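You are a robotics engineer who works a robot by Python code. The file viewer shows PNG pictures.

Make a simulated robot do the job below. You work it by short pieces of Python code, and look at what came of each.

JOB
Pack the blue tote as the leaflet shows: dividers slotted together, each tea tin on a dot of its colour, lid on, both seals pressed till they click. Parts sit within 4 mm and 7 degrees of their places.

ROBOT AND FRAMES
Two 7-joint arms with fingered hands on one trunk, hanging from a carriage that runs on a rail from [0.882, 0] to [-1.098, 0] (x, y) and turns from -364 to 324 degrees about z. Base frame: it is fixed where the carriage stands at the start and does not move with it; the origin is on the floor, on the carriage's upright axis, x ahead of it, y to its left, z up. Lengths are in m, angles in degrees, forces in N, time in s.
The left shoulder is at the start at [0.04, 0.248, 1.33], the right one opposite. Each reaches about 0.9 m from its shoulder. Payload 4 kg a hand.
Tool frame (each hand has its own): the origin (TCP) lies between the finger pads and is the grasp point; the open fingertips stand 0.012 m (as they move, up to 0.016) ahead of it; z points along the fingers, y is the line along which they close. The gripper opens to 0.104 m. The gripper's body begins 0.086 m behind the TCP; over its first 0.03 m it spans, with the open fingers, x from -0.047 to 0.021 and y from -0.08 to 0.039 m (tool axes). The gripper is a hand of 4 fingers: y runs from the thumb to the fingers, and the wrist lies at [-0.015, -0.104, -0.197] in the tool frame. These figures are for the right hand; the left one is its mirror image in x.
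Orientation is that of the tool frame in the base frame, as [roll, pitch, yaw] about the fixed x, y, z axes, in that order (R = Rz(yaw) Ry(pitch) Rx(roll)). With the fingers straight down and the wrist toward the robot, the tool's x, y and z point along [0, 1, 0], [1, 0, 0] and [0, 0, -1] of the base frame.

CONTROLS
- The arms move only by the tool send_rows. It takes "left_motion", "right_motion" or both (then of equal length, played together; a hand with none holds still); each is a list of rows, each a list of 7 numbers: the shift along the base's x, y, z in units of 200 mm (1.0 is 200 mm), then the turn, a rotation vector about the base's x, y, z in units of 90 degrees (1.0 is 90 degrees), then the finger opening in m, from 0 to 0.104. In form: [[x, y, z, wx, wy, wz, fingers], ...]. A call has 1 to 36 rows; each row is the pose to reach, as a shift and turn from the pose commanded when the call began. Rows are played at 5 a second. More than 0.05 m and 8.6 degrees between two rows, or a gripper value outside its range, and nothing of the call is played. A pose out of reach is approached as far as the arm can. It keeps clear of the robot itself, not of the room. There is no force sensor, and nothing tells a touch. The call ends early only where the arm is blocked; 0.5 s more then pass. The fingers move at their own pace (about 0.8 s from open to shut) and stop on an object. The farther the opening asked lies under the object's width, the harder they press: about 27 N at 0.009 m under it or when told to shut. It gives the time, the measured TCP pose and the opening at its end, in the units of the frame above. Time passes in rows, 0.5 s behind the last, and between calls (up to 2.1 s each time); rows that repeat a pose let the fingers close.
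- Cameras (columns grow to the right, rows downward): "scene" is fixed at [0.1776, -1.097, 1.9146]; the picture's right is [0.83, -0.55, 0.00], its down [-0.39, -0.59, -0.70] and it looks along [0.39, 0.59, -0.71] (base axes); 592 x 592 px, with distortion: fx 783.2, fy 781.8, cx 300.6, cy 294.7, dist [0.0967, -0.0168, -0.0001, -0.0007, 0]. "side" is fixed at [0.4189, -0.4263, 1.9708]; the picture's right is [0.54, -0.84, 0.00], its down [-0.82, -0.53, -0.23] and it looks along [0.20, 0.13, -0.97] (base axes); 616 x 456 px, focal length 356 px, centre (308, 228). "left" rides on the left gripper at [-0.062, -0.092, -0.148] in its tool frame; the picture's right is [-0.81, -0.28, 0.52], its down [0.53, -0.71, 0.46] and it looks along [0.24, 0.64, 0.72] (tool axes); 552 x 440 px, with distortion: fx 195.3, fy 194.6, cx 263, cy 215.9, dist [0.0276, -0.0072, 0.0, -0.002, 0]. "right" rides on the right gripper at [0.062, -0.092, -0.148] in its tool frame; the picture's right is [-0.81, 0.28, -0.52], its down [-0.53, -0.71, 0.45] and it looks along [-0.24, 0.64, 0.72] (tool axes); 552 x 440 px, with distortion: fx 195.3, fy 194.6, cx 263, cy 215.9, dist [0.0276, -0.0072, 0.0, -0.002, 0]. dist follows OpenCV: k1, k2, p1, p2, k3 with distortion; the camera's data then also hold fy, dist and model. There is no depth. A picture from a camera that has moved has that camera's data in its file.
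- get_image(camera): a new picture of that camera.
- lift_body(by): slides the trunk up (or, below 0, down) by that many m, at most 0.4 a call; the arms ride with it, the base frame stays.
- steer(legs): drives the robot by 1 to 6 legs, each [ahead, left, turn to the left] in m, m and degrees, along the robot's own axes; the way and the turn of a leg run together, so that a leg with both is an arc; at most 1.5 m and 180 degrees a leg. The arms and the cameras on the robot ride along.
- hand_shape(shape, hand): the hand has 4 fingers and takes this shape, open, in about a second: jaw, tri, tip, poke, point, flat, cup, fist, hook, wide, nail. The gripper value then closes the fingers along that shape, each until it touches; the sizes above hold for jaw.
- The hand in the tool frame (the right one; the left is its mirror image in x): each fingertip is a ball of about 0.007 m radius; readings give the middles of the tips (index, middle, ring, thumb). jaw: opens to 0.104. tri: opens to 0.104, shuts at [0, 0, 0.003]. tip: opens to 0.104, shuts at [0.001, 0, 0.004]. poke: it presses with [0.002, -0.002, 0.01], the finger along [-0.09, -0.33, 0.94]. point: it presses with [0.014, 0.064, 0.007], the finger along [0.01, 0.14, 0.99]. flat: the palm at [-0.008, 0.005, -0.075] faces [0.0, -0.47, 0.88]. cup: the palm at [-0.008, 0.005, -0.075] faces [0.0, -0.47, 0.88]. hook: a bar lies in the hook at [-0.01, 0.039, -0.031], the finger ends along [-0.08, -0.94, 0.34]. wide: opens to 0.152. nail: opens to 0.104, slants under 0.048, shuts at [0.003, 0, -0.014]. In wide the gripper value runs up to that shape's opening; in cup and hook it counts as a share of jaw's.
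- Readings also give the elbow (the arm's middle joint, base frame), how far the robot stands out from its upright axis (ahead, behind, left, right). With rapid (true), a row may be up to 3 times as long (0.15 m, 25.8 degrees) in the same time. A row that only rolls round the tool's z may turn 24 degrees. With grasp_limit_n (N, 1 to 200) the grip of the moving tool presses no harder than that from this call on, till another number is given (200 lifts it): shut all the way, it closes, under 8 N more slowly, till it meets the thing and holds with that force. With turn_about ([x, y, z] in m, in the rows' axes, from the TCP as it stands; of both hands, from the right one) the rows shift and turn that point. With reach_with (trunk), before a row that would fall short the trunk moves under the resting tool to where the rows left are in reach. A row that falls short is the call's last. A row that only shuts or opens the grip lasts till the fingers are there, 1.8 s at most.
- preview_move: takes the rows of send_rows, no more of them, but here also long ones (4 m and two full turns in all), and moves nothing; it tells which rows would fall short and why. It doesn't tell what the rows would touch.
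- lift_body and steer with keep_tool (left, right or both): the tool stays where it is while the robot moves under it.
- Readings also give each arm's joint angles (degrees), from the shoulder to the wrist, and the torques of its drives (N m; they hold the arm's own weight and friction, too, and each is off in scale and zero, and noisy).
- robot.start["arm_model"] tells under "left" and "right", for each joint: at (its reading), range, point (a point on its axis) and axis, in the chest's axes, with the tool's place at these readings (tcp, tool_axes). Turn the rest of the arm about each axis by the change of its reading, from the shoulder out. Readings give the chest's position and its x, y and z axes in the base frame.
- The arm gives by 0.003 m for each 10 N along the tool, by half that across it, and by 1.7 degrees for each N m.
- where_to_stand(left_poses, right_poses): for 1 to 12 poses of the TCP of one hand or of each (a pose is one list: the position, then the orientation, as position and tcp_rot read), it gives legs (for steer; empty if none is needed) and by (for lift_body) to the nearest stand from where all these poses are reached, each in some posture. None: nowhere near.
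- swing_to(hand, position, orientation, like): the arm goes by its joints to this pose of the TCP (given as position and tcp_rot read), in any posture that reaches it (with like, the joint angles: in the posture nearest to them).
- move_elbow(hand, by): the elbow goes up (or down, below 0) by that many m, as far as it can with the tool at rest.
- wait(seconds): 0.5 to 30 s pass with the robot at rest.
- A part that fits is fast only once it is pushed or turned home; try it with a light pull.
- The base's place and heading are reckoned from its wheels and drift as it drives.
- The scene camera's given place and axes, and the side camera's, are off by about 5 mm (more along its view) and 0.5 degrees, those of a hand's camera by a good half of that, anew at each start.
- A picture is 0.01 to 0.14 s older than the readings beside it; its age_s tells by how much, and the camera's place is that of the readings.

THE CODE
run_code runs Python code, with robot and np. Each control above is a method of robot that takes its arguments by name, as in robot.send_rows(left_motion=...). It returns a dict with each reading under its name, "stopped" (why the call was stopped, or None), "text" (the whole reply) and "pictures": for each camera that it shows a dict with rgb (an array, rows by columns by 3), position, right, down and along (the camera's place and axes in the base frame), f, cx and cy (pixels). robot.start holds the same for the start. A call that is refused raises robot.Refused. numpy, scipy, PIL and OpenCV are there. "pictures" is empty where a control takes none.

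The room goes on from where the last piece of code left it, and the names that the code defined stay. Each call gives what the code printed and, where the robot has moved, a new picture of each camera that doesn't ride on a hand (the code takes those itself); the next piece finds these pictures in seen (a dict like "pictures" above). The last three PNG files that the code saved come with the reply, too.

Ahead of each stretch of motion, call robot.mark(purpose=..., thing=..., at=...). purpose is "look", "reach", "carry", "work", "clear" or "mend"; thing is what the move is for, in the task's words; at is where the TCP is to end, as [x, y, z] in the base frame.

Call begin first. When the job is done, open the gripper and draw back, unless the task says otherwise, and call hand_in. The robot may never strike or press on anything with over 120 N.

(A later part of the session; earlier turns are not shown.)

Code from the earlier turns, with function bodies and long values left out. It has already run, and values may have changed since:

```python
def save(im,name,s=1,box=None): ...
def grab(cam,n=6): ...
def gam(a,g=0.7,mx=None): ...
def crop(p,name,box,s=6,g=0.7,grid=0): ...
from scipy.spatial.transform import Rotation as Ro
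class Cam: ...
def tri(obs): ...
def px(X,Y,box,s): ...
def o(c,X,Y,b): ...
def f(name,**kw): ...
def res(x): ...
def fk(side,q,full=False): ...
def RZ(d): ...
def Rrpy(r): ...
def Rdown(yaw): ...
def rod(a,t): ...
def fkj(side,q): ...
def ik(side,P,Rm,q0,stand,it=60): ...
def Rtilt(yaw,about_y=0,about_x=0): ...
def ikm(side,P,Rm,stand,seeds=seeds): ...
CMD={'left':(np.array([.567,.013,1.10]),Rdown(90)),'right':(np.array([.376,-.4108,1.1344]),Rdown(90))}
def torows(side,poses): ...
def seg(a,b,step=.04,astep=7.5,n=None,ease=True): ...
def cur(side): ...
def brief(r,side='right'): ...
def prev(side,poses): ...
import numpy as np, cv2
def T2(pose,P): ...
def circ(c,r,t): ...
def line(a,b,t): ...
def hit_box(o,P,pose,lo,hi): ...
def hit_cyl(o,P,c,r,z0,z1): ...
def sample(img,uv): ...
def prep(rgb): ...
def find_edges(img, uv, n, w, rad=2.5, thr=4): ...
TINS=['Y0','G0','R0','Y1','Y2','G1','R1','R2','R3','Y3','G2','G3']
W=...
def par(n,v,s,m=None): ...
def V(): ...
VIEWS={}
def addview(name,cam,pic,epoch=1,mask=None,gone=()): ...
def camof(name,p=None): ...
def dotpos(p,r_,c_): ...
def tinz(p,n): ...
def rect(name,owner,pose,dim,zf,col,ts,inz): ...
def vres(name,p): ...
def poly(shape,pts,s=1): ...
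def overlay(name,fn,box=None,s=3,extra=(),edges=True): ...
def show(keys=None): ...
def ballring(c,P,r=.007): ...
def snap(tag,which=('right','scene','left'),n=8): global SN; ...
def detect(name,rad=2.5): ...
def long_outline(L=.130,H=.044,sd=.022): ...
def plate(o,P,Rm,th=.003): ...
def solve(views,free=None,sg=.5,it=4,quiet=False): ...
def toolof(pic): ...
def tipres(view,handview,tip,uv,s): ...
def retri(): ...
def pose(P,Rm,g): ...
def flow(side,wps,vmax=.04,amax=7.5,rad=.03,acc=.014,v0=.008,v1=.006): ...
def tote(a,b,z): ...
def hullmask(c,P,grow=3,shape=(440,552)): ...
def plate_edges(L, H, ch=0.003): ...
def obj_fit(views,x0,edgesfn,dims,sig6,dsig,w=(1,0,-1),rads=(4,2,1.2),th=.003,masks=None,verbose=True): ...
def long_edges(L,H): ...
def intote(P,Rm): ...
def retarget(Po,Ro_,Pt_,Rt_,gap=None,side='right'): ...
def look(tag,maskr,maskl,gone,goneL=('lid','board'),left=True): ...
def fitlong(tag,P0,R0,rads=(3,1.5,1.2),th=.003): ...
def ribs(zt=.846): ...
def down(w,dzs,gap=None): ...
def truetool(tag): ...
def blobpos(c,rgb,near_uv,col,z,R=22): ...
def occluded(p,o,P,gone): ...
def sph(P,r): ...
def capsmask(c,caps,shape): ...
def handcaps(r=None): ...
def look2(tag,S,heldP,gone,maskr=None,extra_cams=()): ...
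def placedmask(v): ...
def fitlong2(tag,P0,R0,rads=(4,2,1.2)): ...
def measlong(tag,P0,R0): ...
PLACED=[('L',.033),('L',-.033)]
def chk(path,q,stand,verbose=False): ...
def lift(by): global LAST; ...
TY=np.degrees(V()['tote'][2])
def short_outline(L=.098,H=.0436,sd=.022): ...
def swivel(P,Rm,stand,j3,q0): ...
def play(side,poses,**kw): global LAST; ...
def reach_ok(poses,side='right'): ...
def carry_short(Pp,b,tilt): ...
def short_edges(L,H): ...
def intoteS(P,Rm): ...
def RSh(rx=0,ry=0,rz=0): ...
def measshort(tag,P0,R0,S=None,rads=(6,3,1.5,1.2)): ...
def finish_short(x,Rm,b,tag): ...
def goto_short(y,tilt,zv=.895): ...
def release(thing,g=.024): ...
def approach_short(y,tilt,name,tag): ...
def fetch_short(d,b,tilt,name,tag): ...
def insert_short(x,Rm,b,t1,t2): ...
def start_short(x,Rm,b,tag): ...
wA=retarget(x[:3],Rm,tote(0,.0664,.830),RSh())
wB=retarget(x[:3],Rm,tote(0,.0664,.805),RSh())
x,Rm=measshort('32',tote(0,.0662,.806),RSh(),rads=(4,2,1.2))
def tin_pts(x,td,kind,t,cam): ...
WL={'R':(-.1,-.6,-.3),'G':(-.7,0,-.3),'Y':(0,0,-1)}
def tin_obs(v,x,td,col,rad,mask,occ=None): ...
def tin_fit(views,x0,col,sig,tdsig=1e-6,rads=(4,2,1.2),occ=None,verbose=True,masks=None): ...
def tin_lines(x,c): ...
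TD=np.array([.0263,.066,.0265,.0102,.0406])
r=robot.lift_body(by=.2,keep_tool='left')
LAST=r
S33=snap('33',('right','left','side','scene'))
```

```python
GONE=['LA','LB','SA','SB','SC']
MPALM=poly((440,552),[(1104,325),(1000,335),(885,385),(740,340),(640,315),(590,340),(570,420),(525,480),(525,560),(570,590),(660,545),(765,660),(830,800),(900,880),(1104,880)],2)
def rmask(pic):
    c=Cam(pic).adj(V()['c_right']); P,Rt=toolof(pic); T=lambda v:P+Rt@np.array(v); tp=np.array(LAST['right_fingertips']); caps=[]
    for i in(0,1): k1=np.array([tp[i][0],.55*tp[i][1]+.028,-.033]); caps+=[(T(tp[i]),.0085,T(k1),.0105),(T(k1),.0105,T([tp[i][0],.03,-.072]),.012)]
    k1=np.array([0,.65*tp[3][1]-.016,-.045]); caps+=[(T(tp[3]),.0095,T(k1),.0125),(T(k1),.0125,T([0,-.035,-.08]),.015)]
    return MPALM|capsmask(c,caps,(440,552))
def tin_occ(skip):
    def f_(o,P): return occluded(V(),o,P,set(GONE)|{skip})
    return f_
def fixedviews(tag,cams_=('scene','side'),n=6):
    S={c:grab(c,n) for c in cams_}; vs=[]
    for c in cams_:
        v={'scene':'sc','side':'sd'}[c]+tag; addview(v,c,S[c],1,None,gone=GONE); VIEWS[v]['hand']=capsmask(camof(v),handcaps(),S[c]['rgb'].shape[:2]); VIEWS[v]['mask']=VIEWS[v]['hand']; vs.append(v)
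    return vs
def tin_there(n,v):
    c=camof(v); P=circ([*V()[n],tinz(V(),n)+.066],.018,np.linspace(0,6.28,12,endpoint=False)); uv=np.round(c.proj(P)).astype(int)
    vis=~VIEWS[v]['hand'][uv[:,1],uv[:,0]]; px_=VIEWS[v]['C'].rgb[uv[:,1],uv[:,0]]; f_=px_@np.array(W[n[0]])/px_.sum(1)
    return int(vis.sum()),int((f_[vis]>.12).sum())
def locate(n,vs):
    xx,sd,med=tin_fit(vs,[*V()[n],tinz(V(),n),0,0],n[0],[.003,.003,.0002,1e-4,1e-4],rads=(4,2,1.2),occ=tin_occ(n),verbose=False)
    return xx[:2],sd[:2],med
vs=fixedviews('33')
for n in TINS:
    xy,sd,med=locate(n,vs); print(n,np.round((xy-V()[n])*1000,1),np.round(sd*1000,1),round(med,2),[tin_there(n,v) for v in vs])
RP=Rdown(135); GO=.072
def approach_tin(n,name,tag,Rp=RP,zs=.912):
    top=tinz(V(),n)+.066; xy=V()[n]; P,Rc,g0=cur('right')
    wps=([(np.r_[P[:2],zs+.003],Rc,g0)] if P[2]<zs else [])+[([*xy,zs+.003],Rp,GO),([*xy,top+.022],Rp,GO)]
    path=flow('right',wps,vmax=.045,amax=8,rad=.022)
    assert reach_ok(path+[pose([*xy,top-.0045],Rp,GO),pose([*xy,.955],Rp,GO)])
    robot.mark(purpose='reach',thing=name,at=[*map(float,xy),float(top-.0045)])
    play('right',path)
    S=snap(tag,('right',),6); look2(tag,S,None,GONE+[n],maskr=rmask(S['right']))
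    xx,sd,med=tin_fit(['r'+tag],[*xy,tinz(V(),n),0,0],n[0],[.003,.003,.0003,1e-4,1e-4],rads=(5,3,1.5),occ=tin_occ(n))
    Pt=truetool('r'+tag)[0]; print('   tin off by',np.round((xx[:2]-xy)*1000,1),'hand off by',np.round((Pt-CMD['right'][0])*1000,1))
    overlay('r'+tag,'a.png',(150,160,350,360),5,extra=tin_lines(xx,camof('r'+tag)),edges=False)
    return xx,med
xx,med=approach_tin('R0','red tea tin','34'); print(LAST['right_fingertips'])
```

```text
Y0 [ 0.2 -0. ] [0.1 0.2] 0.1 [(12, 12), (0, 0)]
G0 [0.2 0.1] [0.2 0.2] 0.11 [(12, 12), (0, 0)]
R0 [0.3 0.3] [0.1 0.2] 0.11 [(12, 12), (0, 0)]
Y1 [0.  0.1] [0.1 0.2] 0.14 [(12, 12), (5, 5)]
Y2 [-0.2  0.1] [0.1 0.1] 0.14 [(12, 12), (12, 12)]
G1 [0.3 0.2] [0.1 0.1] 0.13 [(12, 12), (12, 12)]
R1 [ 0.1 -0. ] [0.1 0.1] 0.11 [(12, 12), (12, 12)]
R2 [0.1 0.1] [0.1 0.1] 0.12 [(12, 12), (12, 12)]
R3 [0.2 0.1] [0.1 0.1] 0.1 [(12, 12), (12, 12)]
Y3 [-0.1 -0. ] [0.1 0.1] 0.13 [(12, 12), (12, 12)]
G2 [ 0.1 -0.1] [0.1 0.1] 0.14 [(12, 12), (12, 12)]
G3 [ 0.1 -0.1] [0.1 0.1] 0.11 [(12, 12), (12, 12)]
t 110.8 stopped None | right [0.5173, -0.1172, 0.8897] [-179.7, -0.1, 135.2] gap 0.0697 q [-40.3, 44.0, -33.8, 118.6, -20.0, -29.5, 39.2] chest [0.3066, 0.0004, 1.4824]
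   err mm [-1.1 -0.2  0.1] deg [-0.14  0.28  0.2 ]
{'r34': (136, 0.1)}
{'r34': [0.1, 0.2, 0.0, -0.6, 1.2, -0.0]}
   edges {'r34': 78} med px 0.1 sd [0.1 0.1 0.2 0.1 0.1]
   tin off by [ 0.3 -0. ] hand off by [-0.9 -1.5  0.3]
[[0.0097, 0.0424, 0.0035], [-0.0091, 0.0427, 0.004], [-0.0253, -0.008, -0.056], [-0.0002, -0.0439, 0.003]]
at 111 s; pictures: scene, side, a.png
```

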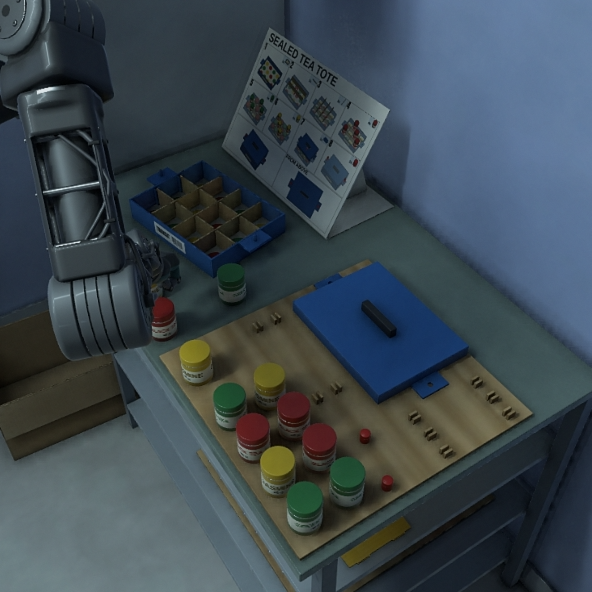

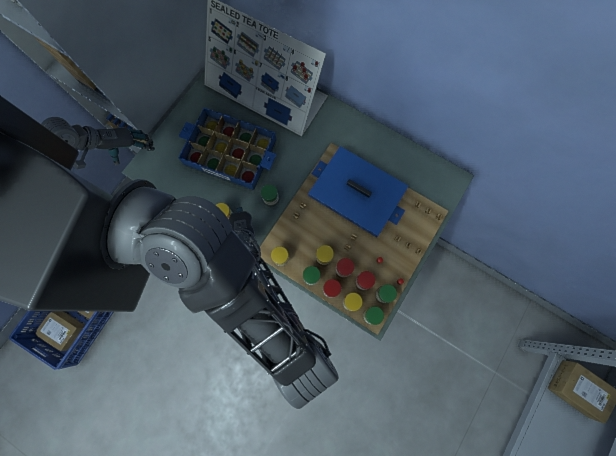

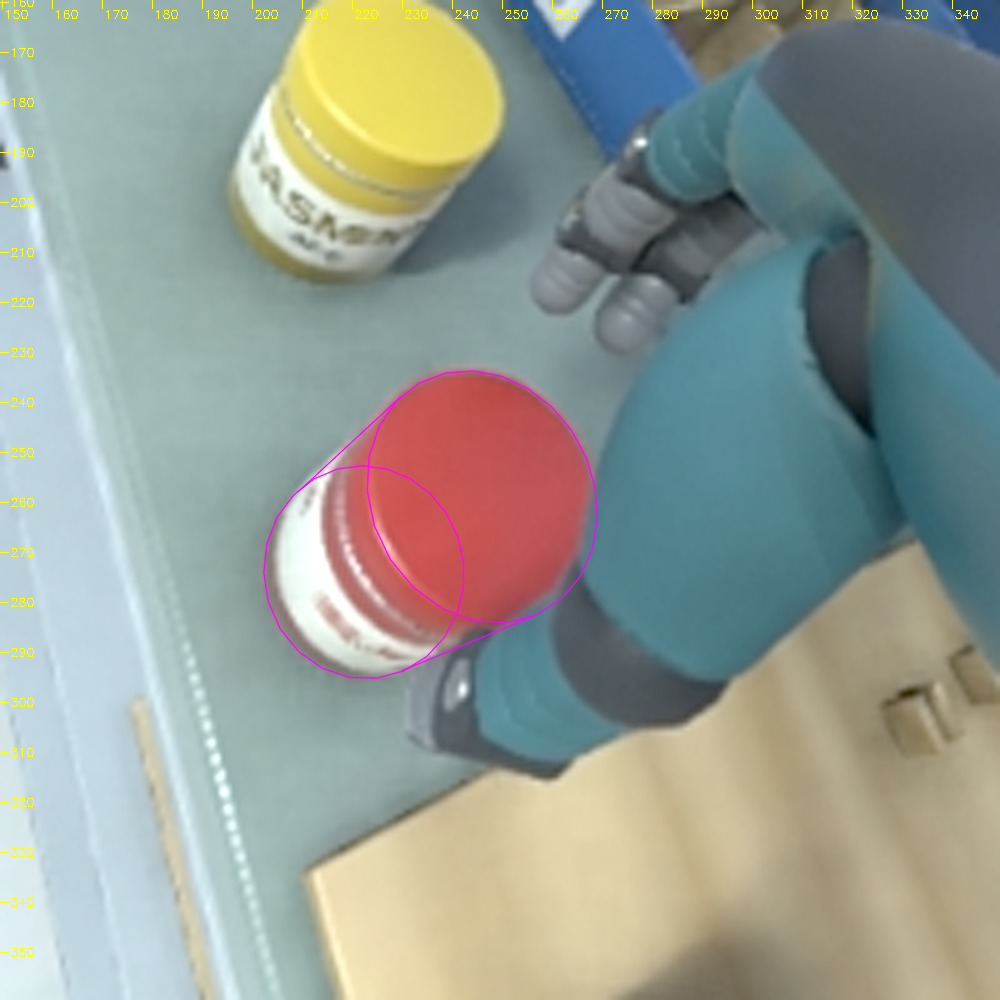

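```python
RT=Rdown(135+TY)
def grip_tin(n,xx,Rp=RP,force=10):
    top=tinz(V(),n)+.066; P=np.r_[xx[:2],top-.0045]; 
    r=play('right',[pose(P+[0,0,dz],Rp,g_) for dz,g_ in[(.016,.071),(.006,.069),(0,.067)]]+[pose(P,Rp,0.)],grasp_limit_n=force)
    print('   tips',r['right_fingertips']); assert .045<r['right_finger_gap']<.058
    GONE.append(n); return P
HOLD=np.array([0,0,.0615])   # tin's bottom centre in the tool frame
def carry_tin(n,cell,name,tag,P,Rp=RP,zh=.872):
    D=dotpos(V(),*cell); tgt=np.r_[D[:2],zh]-RT@HOLD; zt_=.955
    path=flow('right',[(np.r_[P[:2],zt_],Rp,0),(np.r_[tgt[:2],zt_],RT,0),(tgt,RT,0)],vmax=.04,amax=7,rad=.02)
    assert reach_ok(path+[pose(tgt-[0,0,zh-.805],RT,0)])
    robot.mark(purpose='carry',thing=name,at=[*map(float,D[:2]),.8675])
    r=play('right',path); assert .045<r['right_finger_gap']<.058
    return meas_tin(n,cell,tag,np.r_[D[:2],zh])
def meas_tin(n,cell,tag,P0,rads=(6,3,1.5,1.2)):
    S=snap(tag,('right','left'),6)
    look2(tag,S,np.vstack([circ(P0,.028,np.arange(12)*.524),circ(P0+[0,0,.066],.028,np.arange(12)*.524)]),GONE,maskr=rmask(S['right']))
    vs=['r'+tag,'l'+tag]
    xx,sd,med=tin_fit(vs,[*P0,0,0],n[0],[.004]*3+[.06]*2,rads=rads,occ=tin_occ(n))
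    D=dotpos(V(),*cell); Rm=Ro.from_rotvec([xx[3],xx[4],0]).as_matrix(); Rz_=RZ(TY).T
    Pt,Rt=truetool('r'+tag)
    print('   bottom from dot (a,b,z) mm',np.round(Rz_@(xx[:3]-D)*1000,1),'top',np.round(Rz_@(xx[:3]+Rm@[0,0,.066]-D)*1000,1),'tilt',np.round(np.degrees(xx[3:5]),1),'in tool',np.round(Rt.T@(xx[:3]-Pt)*1000,1))
    overlay('r'+tag,'a.png',(130,150,350,360),5,extra=tin_lines(xx,camof('r'+tag)),edges=False); overlay('l'+tag,'c.png',(180,20,380,220),5,extra=tin_lines(xx,camof('l'+tag)),edges=False)
    return xx,Rm,med
P=grip_tin('R0',xx)
xx,Rm,med=carry_tin('R0',(2,1),'red tea tin','35',P); print(LAST['right_fingertips'])
```

```text
t 113.2 stopped None | right [0.518, -0.1166, 0.862] [-179.7, -0.1, 135.2] gap 0.0466 q [-38.2, 41.1, -34.6, 112.9, -20.8, -26.5, 38.8] chest [0.3066, 0.0005, 1.4824]
   err mm [-0.7  0.4 -1.1] deg [-0.14  0.28  0.2 ]
   tips [[0.0089, 0.0294, 0.0048], [-0.0085, 0.0303, 0.0042], [-0.0254, -0.0066, -0.0602], [-0.0001, -0.0331, 0.0032]]
t 116.8 stopped None | right [0.8006, 0.1578, 0.9331] [-180.0, 0.0, 146.5] gap 0.0465 q [23.6, 10.4, -49.9, 75.1, 23.1, -46.9, 2.3] chest [0.3054, 0.0006, 1.484]
   err mm [ 1.  -1.1 -0.4] deg [-0.    0.   -0.13]
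{'r35': (259, 0.09), 'l35': (169, 0.08)}
{'r35': [0.4, -0.1, -0.0, -0.2, -0.1, -0.5], 'l35': [-1.0, 0.0, 1.0, -1.1, 0.1, -0.3]}
   edges {'r35': 42, 'l35': 81} med px 0.11 sd [0.1 0.2 0.1 3.7 3.1]
   bottom from dot (a,b,z) mm [ 0.7 -0.7 66.2] top [  0.5  -0.6 132.2] tilt [-0.1 -0.2] in tool [ 0.4  0.4 61.8]
[[0.0089, 0.0294, 0.0048], [-0.0085, 0.0303, 0.0042], [-0.0251, -0.0036, -0.0664], [-0.0001, -0.0331, 0.0032]]
at 117 s; pictures: scene, side, a.png, c.png
```

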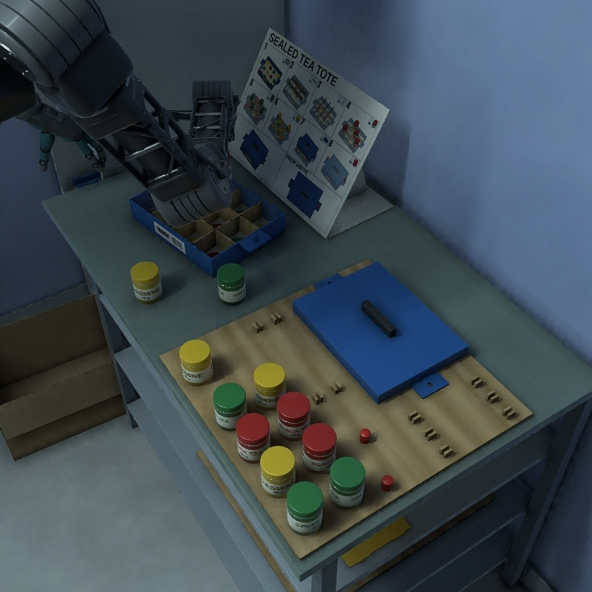

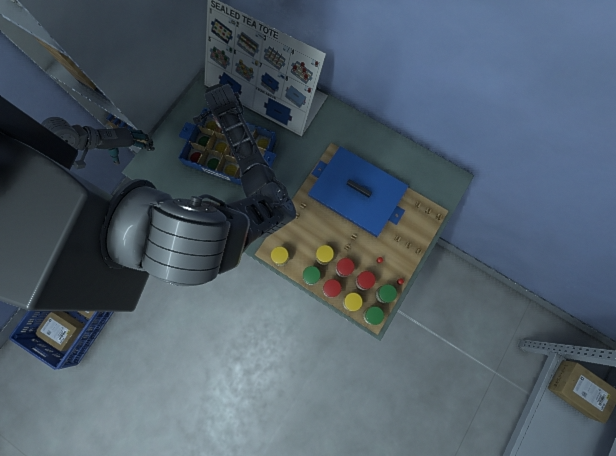

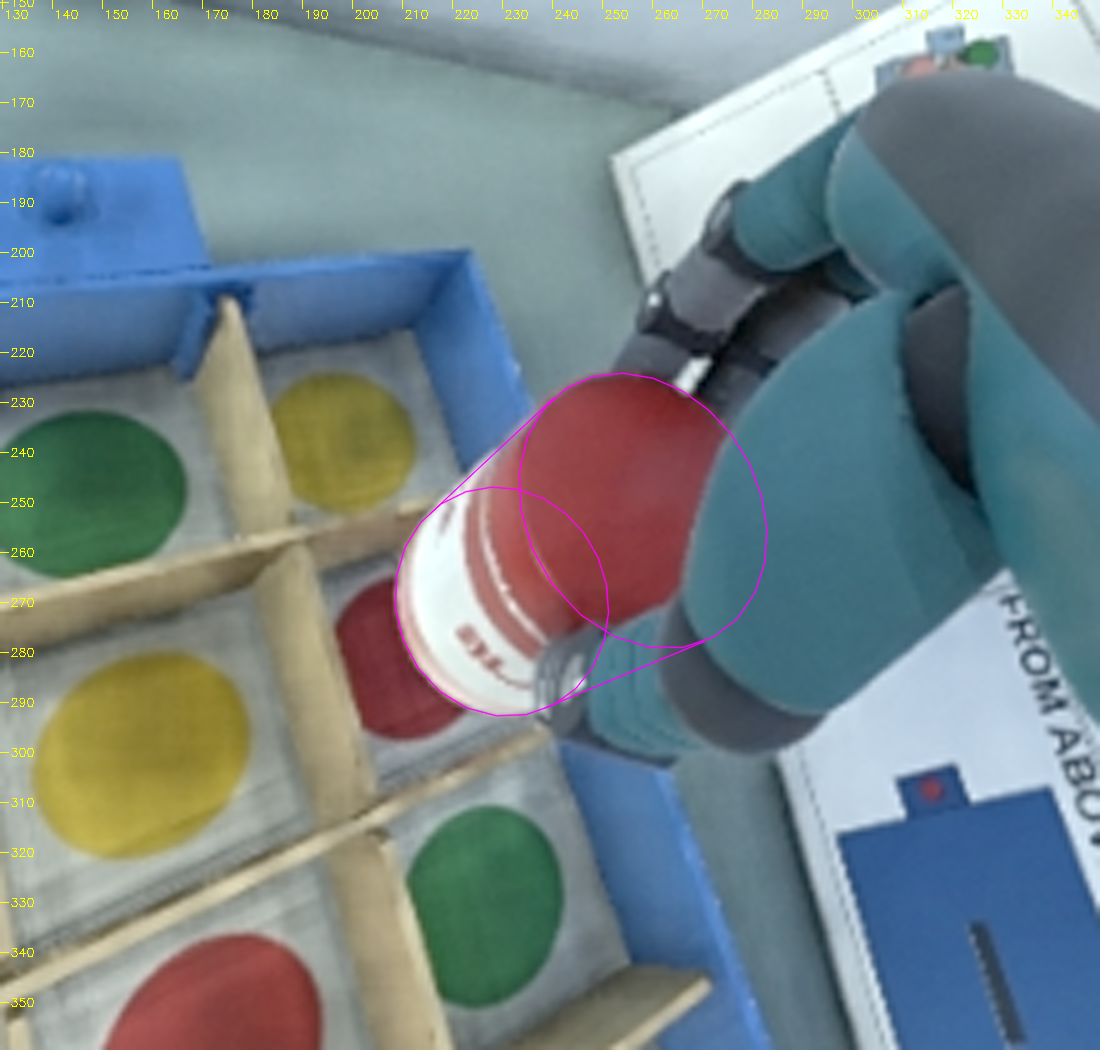

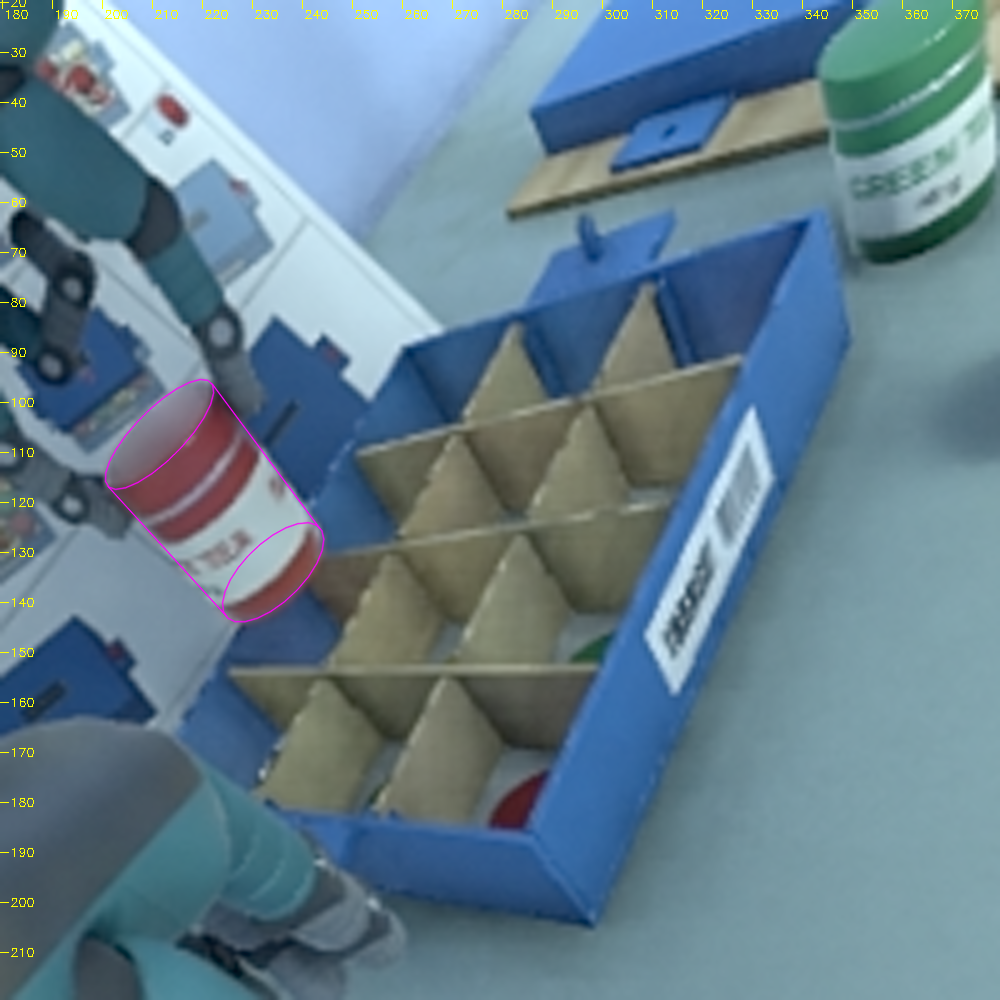

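```python
def lower_tin(n,cell,tag,xx,Rm):
    D=dotpos(V(),*cell); tilt=np.degrees(np.linalg.norm(xx[3:5]))
    Rfix=np.eye(3) if tilt>.7 else Rm
    wA=retarget(xx[:3],Rm,np.r_[D[:2],.856],Rfix); wB=retarget(xx[:3],Rm,np.r_[D[:2],D[2]-.0002],Rfix)
    path=seg(cur('right'),wA,n=2)+[seg(wA,wB,n=100)[i] for i in(27,54,76,91,99)]
    play('right',path)
    return meas_tin(n,cell,tag,D,rads=(3,1.5,1.2))
xx,Rm,med=lower_tin('R0',(2,1),'36',xx,Rm)
```

```text
t 118.5 stopped None | right [0.7986, 0.1594, 0.8672] [-180.0, 0.0, 146.5] gap 0.0465 q [24.3, 5.8, -51.2, 59.8, 24.5, -35.8, -1.7] chest [0.3054, 0.0006, 1.484]
   err mm [-0.2 -0.   0.1] deg [-0.    0.   -0.13]
{'r36': (220, 0.12), 'l36': (161, 0.09)}
{'r36': [0.4, -0.6, 0.0, -0.8, 0.6, 0.6], 'l36': [-1.5, 0.0, 0.6, -0.8, -0.6, -0.2]}
   edges {'r36': 17, 'l36': 23} med px 0.16 sd [ 0.7  0.8  0.2 14.6 12.7]
   bottom from dot (a,b,z) mm [-0.5  0.3  0.7] top [ 0.4  1.5 66.7] tilt [-1.1  0.6] in tool [ 0.4 -0.9 61.8]
at 119 s; pictures: scene, side, a.png, c.png
```

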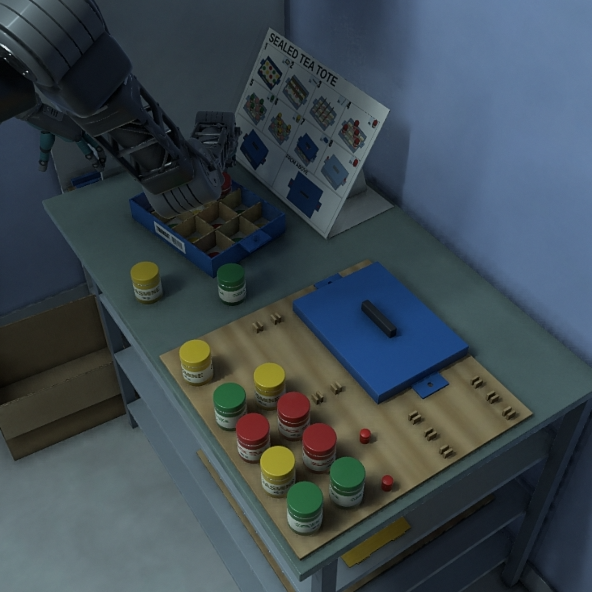

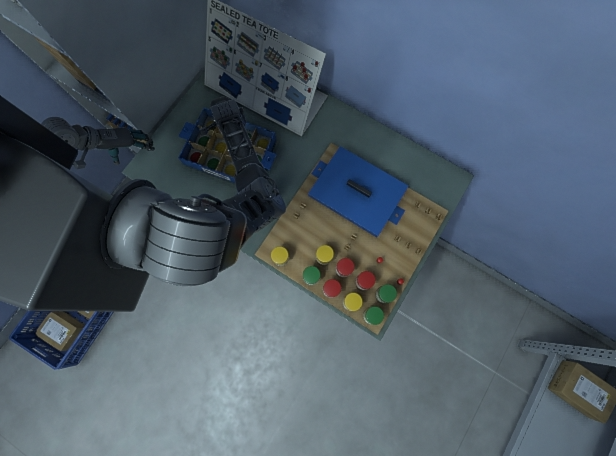

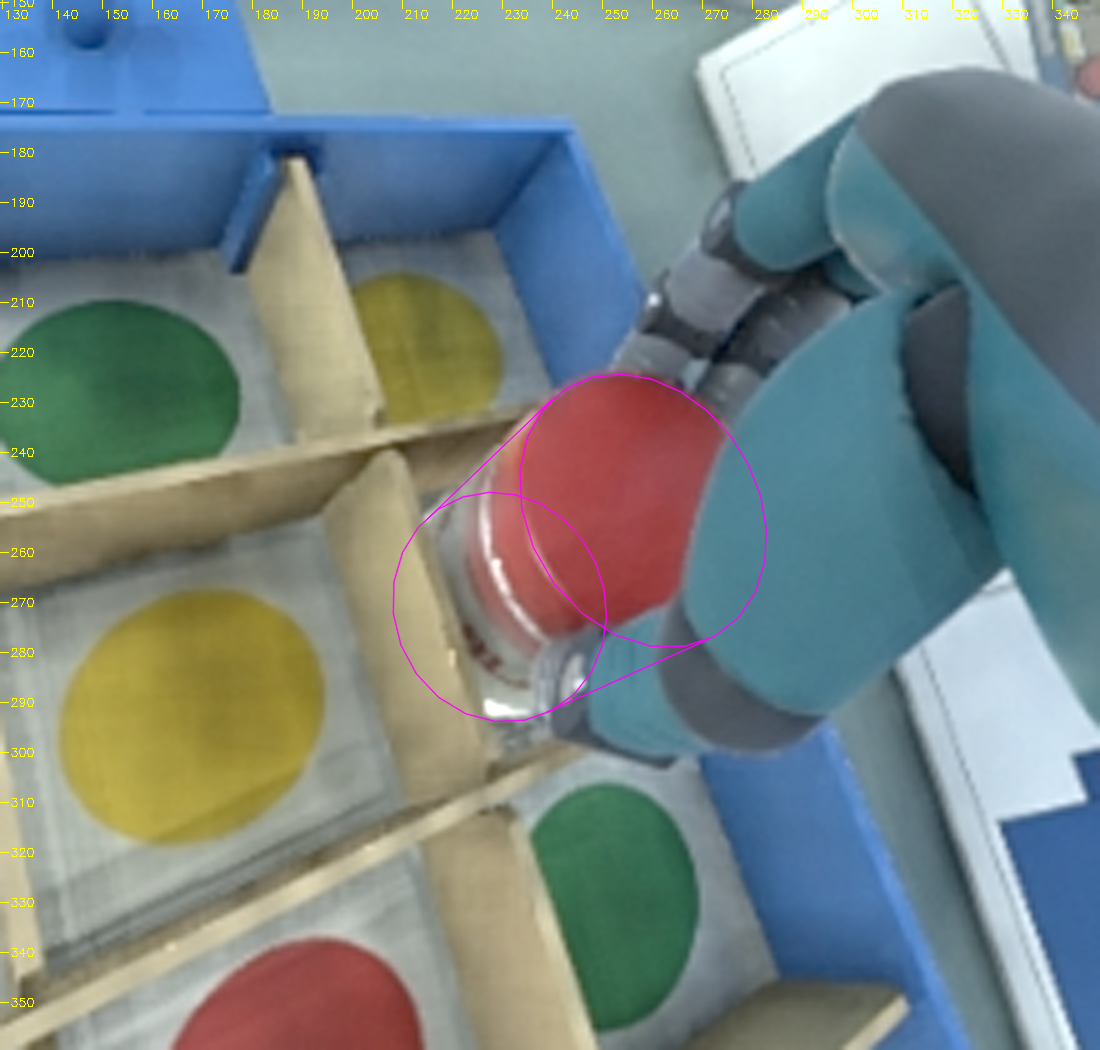

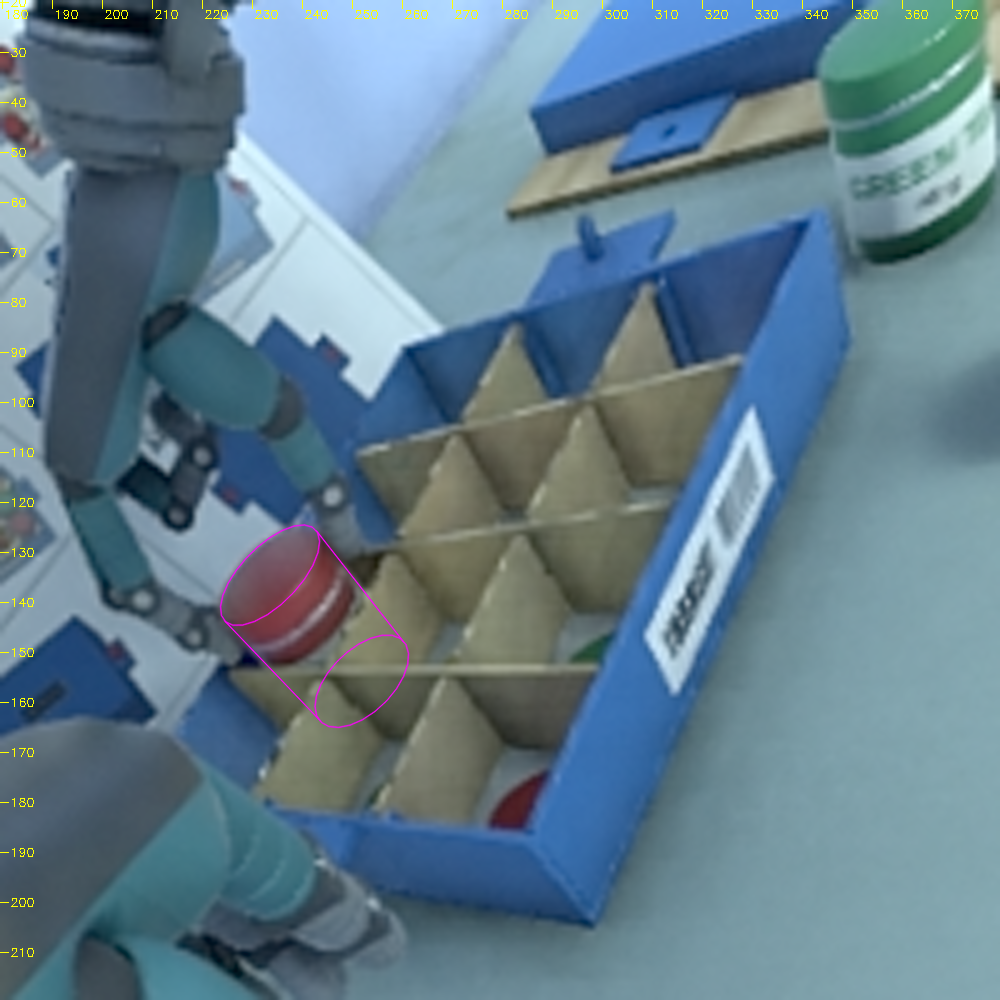

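```python
TAG=[37]
def nt(): TAG[0]+=1; return str(TAG[0])
INTOTE={}
CN={'R':'red tea tin','G':'green tea tin','Y':'yellow tea tin'}
def let_go_tin(n,cell):
    release(CN[n[0]],.066); PLACED.append(('T',cell)); INTOTE[cell]=n
def verify(cells=None,tag=None):
    tag=tag or nt(); vs=fixedviews(tag); S=snap(tag,('left',),6); look2(tag,S,None,GONE+['board']); vs.append('l'+tag); out={}
    for cell in (cells or INTOTE):
        D=dotpos(V(),*cell); keep=list(PLACED); PLACED[:]=[q_ for q_ in keep if q_!=('T',cell)]
        xx,sd,med=tin_fit(vs,[*D,0,0],INTOTE[cell][0],[.003,.003,.001,1e-3,1e-3],rads=(3,2,1.2),occ=tin_occ(''),verbose=False); PLACED[:]=keep
        out[cell]=RZ(TY).T@(xx[:3]-D)*1000; print('   placed',cell,INTOTE[cell],np.round(out[cell],1),'sd',np.round(sd[:3]*1000,1),round(med,2))
    return out
def fetch_tin(n,cell,prevcell=None):
    vs=fixedviews(nt()); xy,sd,med=locate(n,vs); th=[tin_there(n,v) for v in vs]; print(n,'moved',np.round((xy-V()[n])*1000,1),th)
    assert all(a-b<=2 for a,b in th) and np.linalg.norm(xy-V()[n])<.002,'tin not where it was'
    xx,med=approach_tin(n,CN[n[0]],nt())
    assert med<.3 and np.linalg.norm(xx[:2]-V()[n])<.003,'tin not under the hand'
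    if prevcell:
        o_=verify([prevcell]); assert np.linalg.norm(o_[prevcell][:2])<3
    P=grip_tin(n,xx)
    xx,Rm,med=carry_tin(n,cell,CN[n[0]],nt(),P)
    assert med<.3 and np.linalg.norm(xx[:2]-dotpos(V(),*cell)[:2])<.006 and np.linalg.norm(xx[3:5])<.08,'tin hangs oddly'
    xx,Rm,med=lower_tin(n,cell,nt(),xx,Rm)
    return xx
let_go_tin('R0',(2,1))
xx=fetch_tin('R1',(1,2),(2,1))
```

```text
t 119.8 stopped None | right [0.7978, 0.1594, 0.8674] [-180.0, 0.0, 146.5] gap 0.0682 q [24.3, 5.8, -51.2, 59.7, 24.4, -35.7, -1.7] chest [0.3054, 0.0006, 1.484]
   err mm [-1.  -0.   0.3] deg [-0.    0.   -0.13]
R1 moved [ 0. -0.] [(12, 12), (12, 12)]
t 126.5 stopped None | right [0.6015, -0.4441, 0.8984] [180.0, -0.1, 135.3] gap 0.0737 q [-43.2, 16.5, 38.4, 93.4, 79.4, -60.2, -86.7] chest [0.3054, 0.0006, 1.4845]
   err mm [0.7 0.6 0.8] deg [0.07 0.07 0.3 ]
{'r39': (287, 0.18)}
{'r39': [-0.2, 0.5, 0.0, 0.1, 1.2, -0.7]}
   edges {'r39': 55} med px 0.1 sd [0.1 0.1 0.3 0.1 0.1]
   tin off by [ 0.1 -0.1] hand off by [ 1.  -0.4  0. ]
{'l40': (172, 0.1)}
{'l40': [-1.6, 0.0, 0.7, -0.9, -0.6, -0.2]}
   placed (2, 1) R0 [0.2 1.  0.5] sd [0.1 0.1 0.1] 0.12
t 128.8 stopped None | right [0.6019, -0.4459, 0.8711] [-179.9, -0.1, 135.3] gap 0.0489 q [-40.4, 16.5, 36.8, 88.0, 79.5, -58.8, -90.2] chest [0.3054, 0.0007, 1.4845]
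   err mm [ 1.  -1.1  0. ] deg [-0.    0.14  0.3 ]
   tips [[0.0087, 0.0287, 0.0048], [-0.0091, 0.0303, 0.0044], [-0.0247, -0.0076, -0.0561], [-0.0002, -0.0361, 0.003]]
t 133.1 stopped None | right [0.7474, 0.0799, 0.934] [179.8, 0.1, 146.6] gap 0.0464 q [2.4, 12.5, -32.7, 94.0, 18.4, -52.5, -11.0] chest [0.3054, 0.0007, 1.4839]
   err mm [-0.9 -1.   0.5] deg [ 0.11 -0.19 -0.03]
{'r41': (219, 0.09), 'l41': (155, 0.08)}
{'r41': [-0.8, -0.1, -0.4, -0.2, 0.6, 1.2], 'l41': [-1.4, -0.1, 0.7, -0.7, -0.5, -0.0]}
   edges {'r41': 33, 'l41': 85} med px 0.09 sd [0.2 0.2 0.1 4.6 3.3]
   bottom from dot (a,b,z) mm [-1.2 -0.1 66.5] top [ -1.5   0.1 132.5] tilt [-0.  -0.3] in tool [ 1.1 -1.1 61.1]
t 134.9 stopped None | right [0.7493, 0.0816, 0.8678] [179.8, 0.1, 146.6] gap 0.0464 q [5.7, 12.7, -37.4, 80.7, 20.5, -41.1, -10.9] chest [0.3054, 0.0007, 1.484]
   err mm [-0.1  0.4  1. ] deg [ 0.11 -0.19 -0.03]
{'r42': (191, 0.09), 'l42': (162, 0.11)}
{'r42': [-0.4, 0.3, 0.3, -0.5, 0.3, -0.0], 'l42': [-1.6, 0.0, 0.7, -0.9, -0.3, -0.1]}
   edges {'r42': 19, 'l42': 24} med px 0.11 sd [ 0.7  0.8  0.2 14.7 12.3]
   bottom from dot (a,b,z) mm [-0.2 -1.4  1.1] top [-0.6 -0.3 67.1] tilt [-0.8 -0.5] in tool [ 0.6 -2.  60.8]
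at 135 s; pictures: scene, side, a.png, c.png
```

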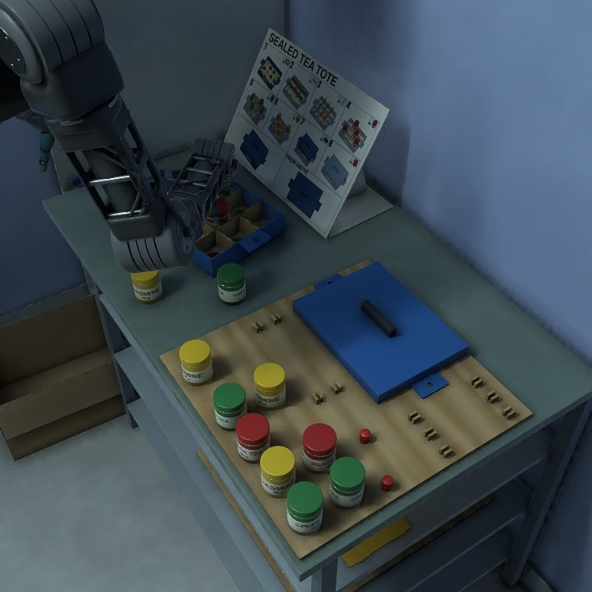

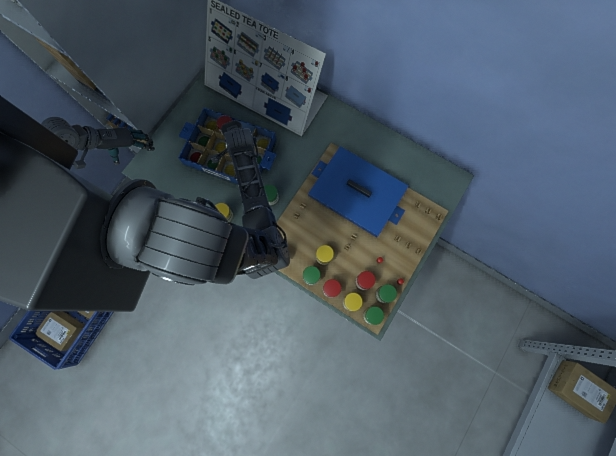

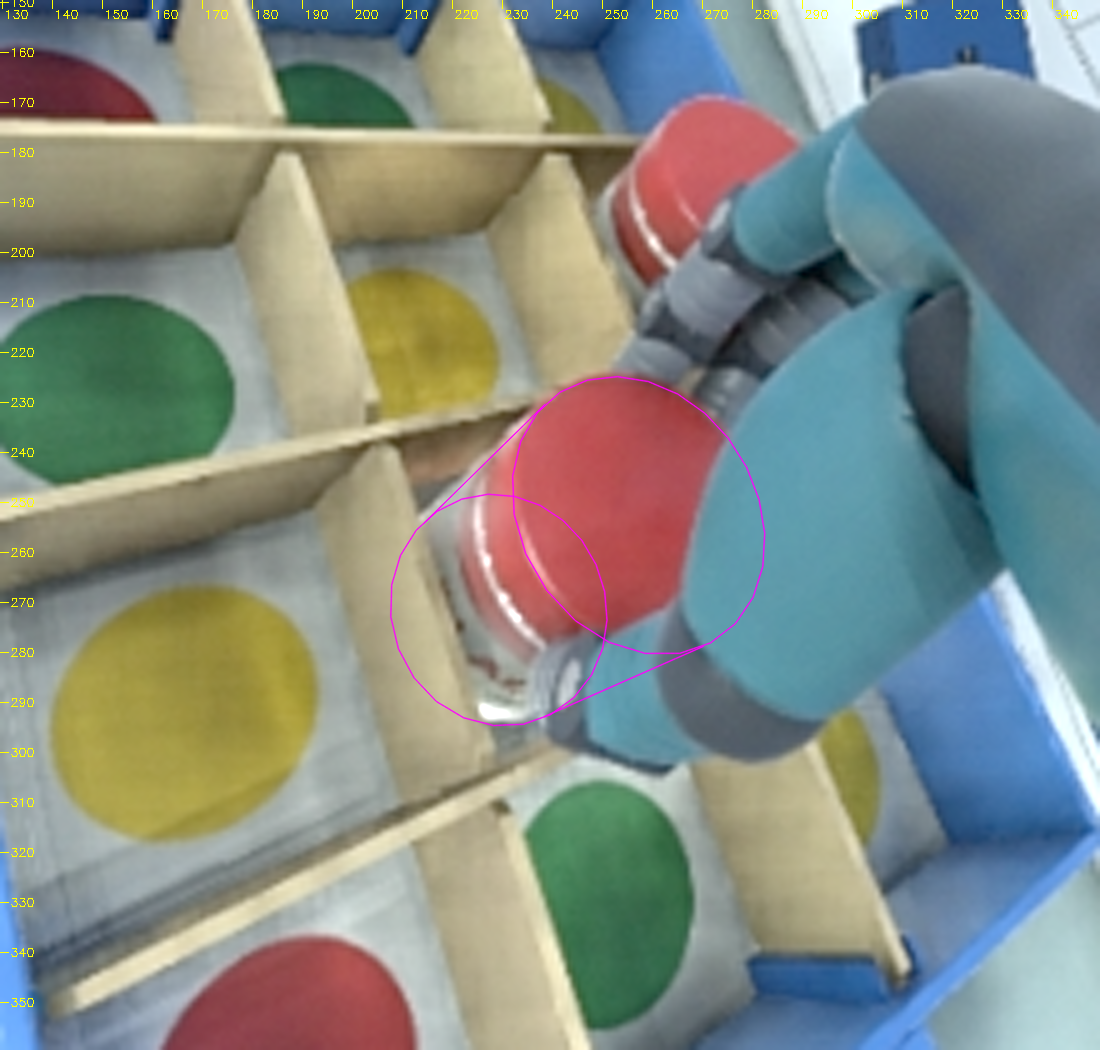

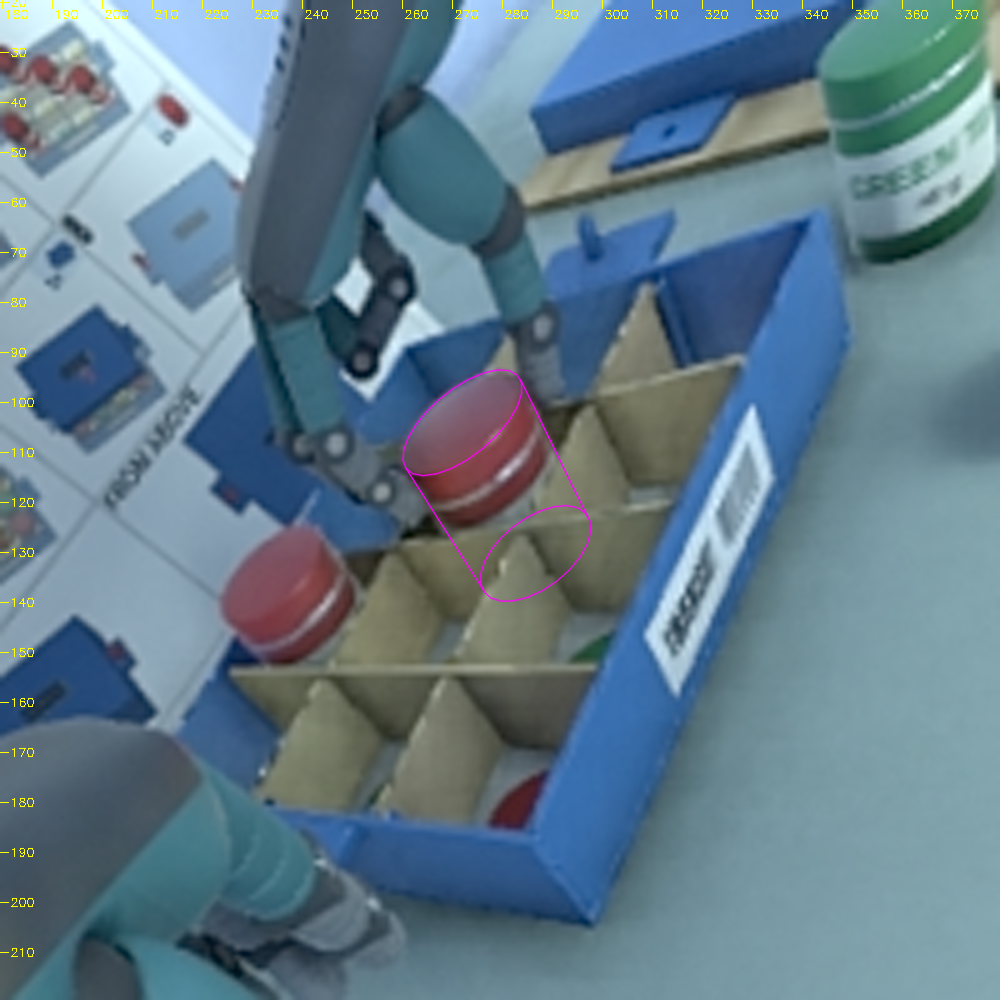

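```python
import inspect
let_go_tin('R1',(1,2))
xx=fetch_tin('R2',(0,3),(1,2))
```

```text
t 136.1 stopped None | right [0.7495, 0.0808, 0.8661] [179.9, 0.1, 146.6] gap 0.0674 q [5.8, 12.6, -37.4, 80.5, 20.4, -41.0, -10.9] chest [0.3054, 0.0006, 1.484]
   err mm [ 0.1 -0.4 -0.7] deg [ 0.03 -0.14 -0.03]
R2 moved [0.1 0.1] [(12, 12), (12, 12)]
t 142.2 stopped None | right [0.5229, -0.4454, 0.8973] [-179.9, 0.1, 135.3] gap 0.0723 q [-54.4, 12.7, 38.6, 97.1, 87.1, -56.3, -94.6] chest [0.3053, 0.0005, 1.4845]
   err mm [ 0.1 -0.7 -0.3] deg [-0.14 -0.    0.3 ]
{'r44': (281, 0.12)}
{'r44': [-0.4, 0.5, 0.1, 0.4, 0.6, 0.2]}
   edges {'r44': 53} med px 0.09 sd [0.1 0.1 0.3 0.1 0.1]
   tin off by [0.3 0. ] hand off by [ 0.2 -0.2 -0.1]
{'l45': (167, 0.1)}
{'l45': [-1.6, 0.0, 0.7, -0.9, -0.5, -0.3]}
   placed (1, 2) R1 [-0.2 -0.7  0.9] sd [0.1 0.1 0.1] 0.17
t 144.3 stopped None | right [0.5239, -0.4462, 0.8715] [-179.8, 0.1, 135.3] gap 0.0481 q [-51.2, 13.0, 37.1, 91.7, 87.0, -55.4, -97.8] chest [0.3054, 0.0007, 1.4845]
   err mm [ 0.9 -1.5  0.4] deg [-0.21  0.07  0.3 ]
   tips [[0.0091, 0.0312, 0.0044], [-0.0093, 0.0304, 0.0049], [-0.0245, -0.0073, -0.0582], [-0.0012, -0.0331, 0.0028]]
t 148.2 stopped None | right [0.6966, 0.003, 0.9332] [179.9, 0.2, 146.3] gap 0.0466 q [-15.4, 12.8, -19.9, 107.7, 20.0, -53.9, -23.3] chest [0.3054, 0.0007, 1.4839]
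   err mm [-0.3  0.1 -0.3] deg [-0.03 -0.22 -0.33]
{'r46': (174, 0.12), 'l46': (132, 0.11)}
{'r46': [0.7, 0.3, -0.2, -1.0, 1.5, -0.7], 'l46': [-1.4, -0.0, 0.7, -0.7, -0.6, -0.1]}
   edges {'r46': 44, 'l46': 83} med px 0.13 sd [0.1 0.1 0.1 3.2 3.2]
   bottom from dot (a,b,z) mm [-0.6  0.5 66.4] top [ -0.8   0.9 132.4] tilt [-0.3 -0.3] in tool [ 1.4 -0.  61.7]
t 149.9 stopped None | right [0.6985, 0.0022, 0.8684] [179.9, 0.2, 146.3] gap 0.0466 q [-13.0, 12.3, -21.6, 95.0, 22.5, -43.8, -26.9] chest [0.3054, 0.0006, 1.484]
   err mm [ 0.9 -0.3  1.5] deg [-0.03 -0.22 -0.33]
{'r47': (118, 0.08), 'l47': (125, 0.11)}
{'r47': [-0.3, 0.3, -1.3, -0.8, 0.9, 1.1], 'l47': [-1.6, -0.1, 0.7, -0.8, -0.5, -0.2]}
   edges {'r47': 25, 'l47': 28} med px 0.15 sd [0.4 0.3 0.2 6.  8. ]
   bottom from dot (a,b,z) mm [-1.1 -1.9  0.9] top [ 0.7  0.1 66.8] tilt [-2.   1.2] in tool [ 1.3 -2.3 61.8]
at 150 s; pictures: scene, side, a.png, c.png
```

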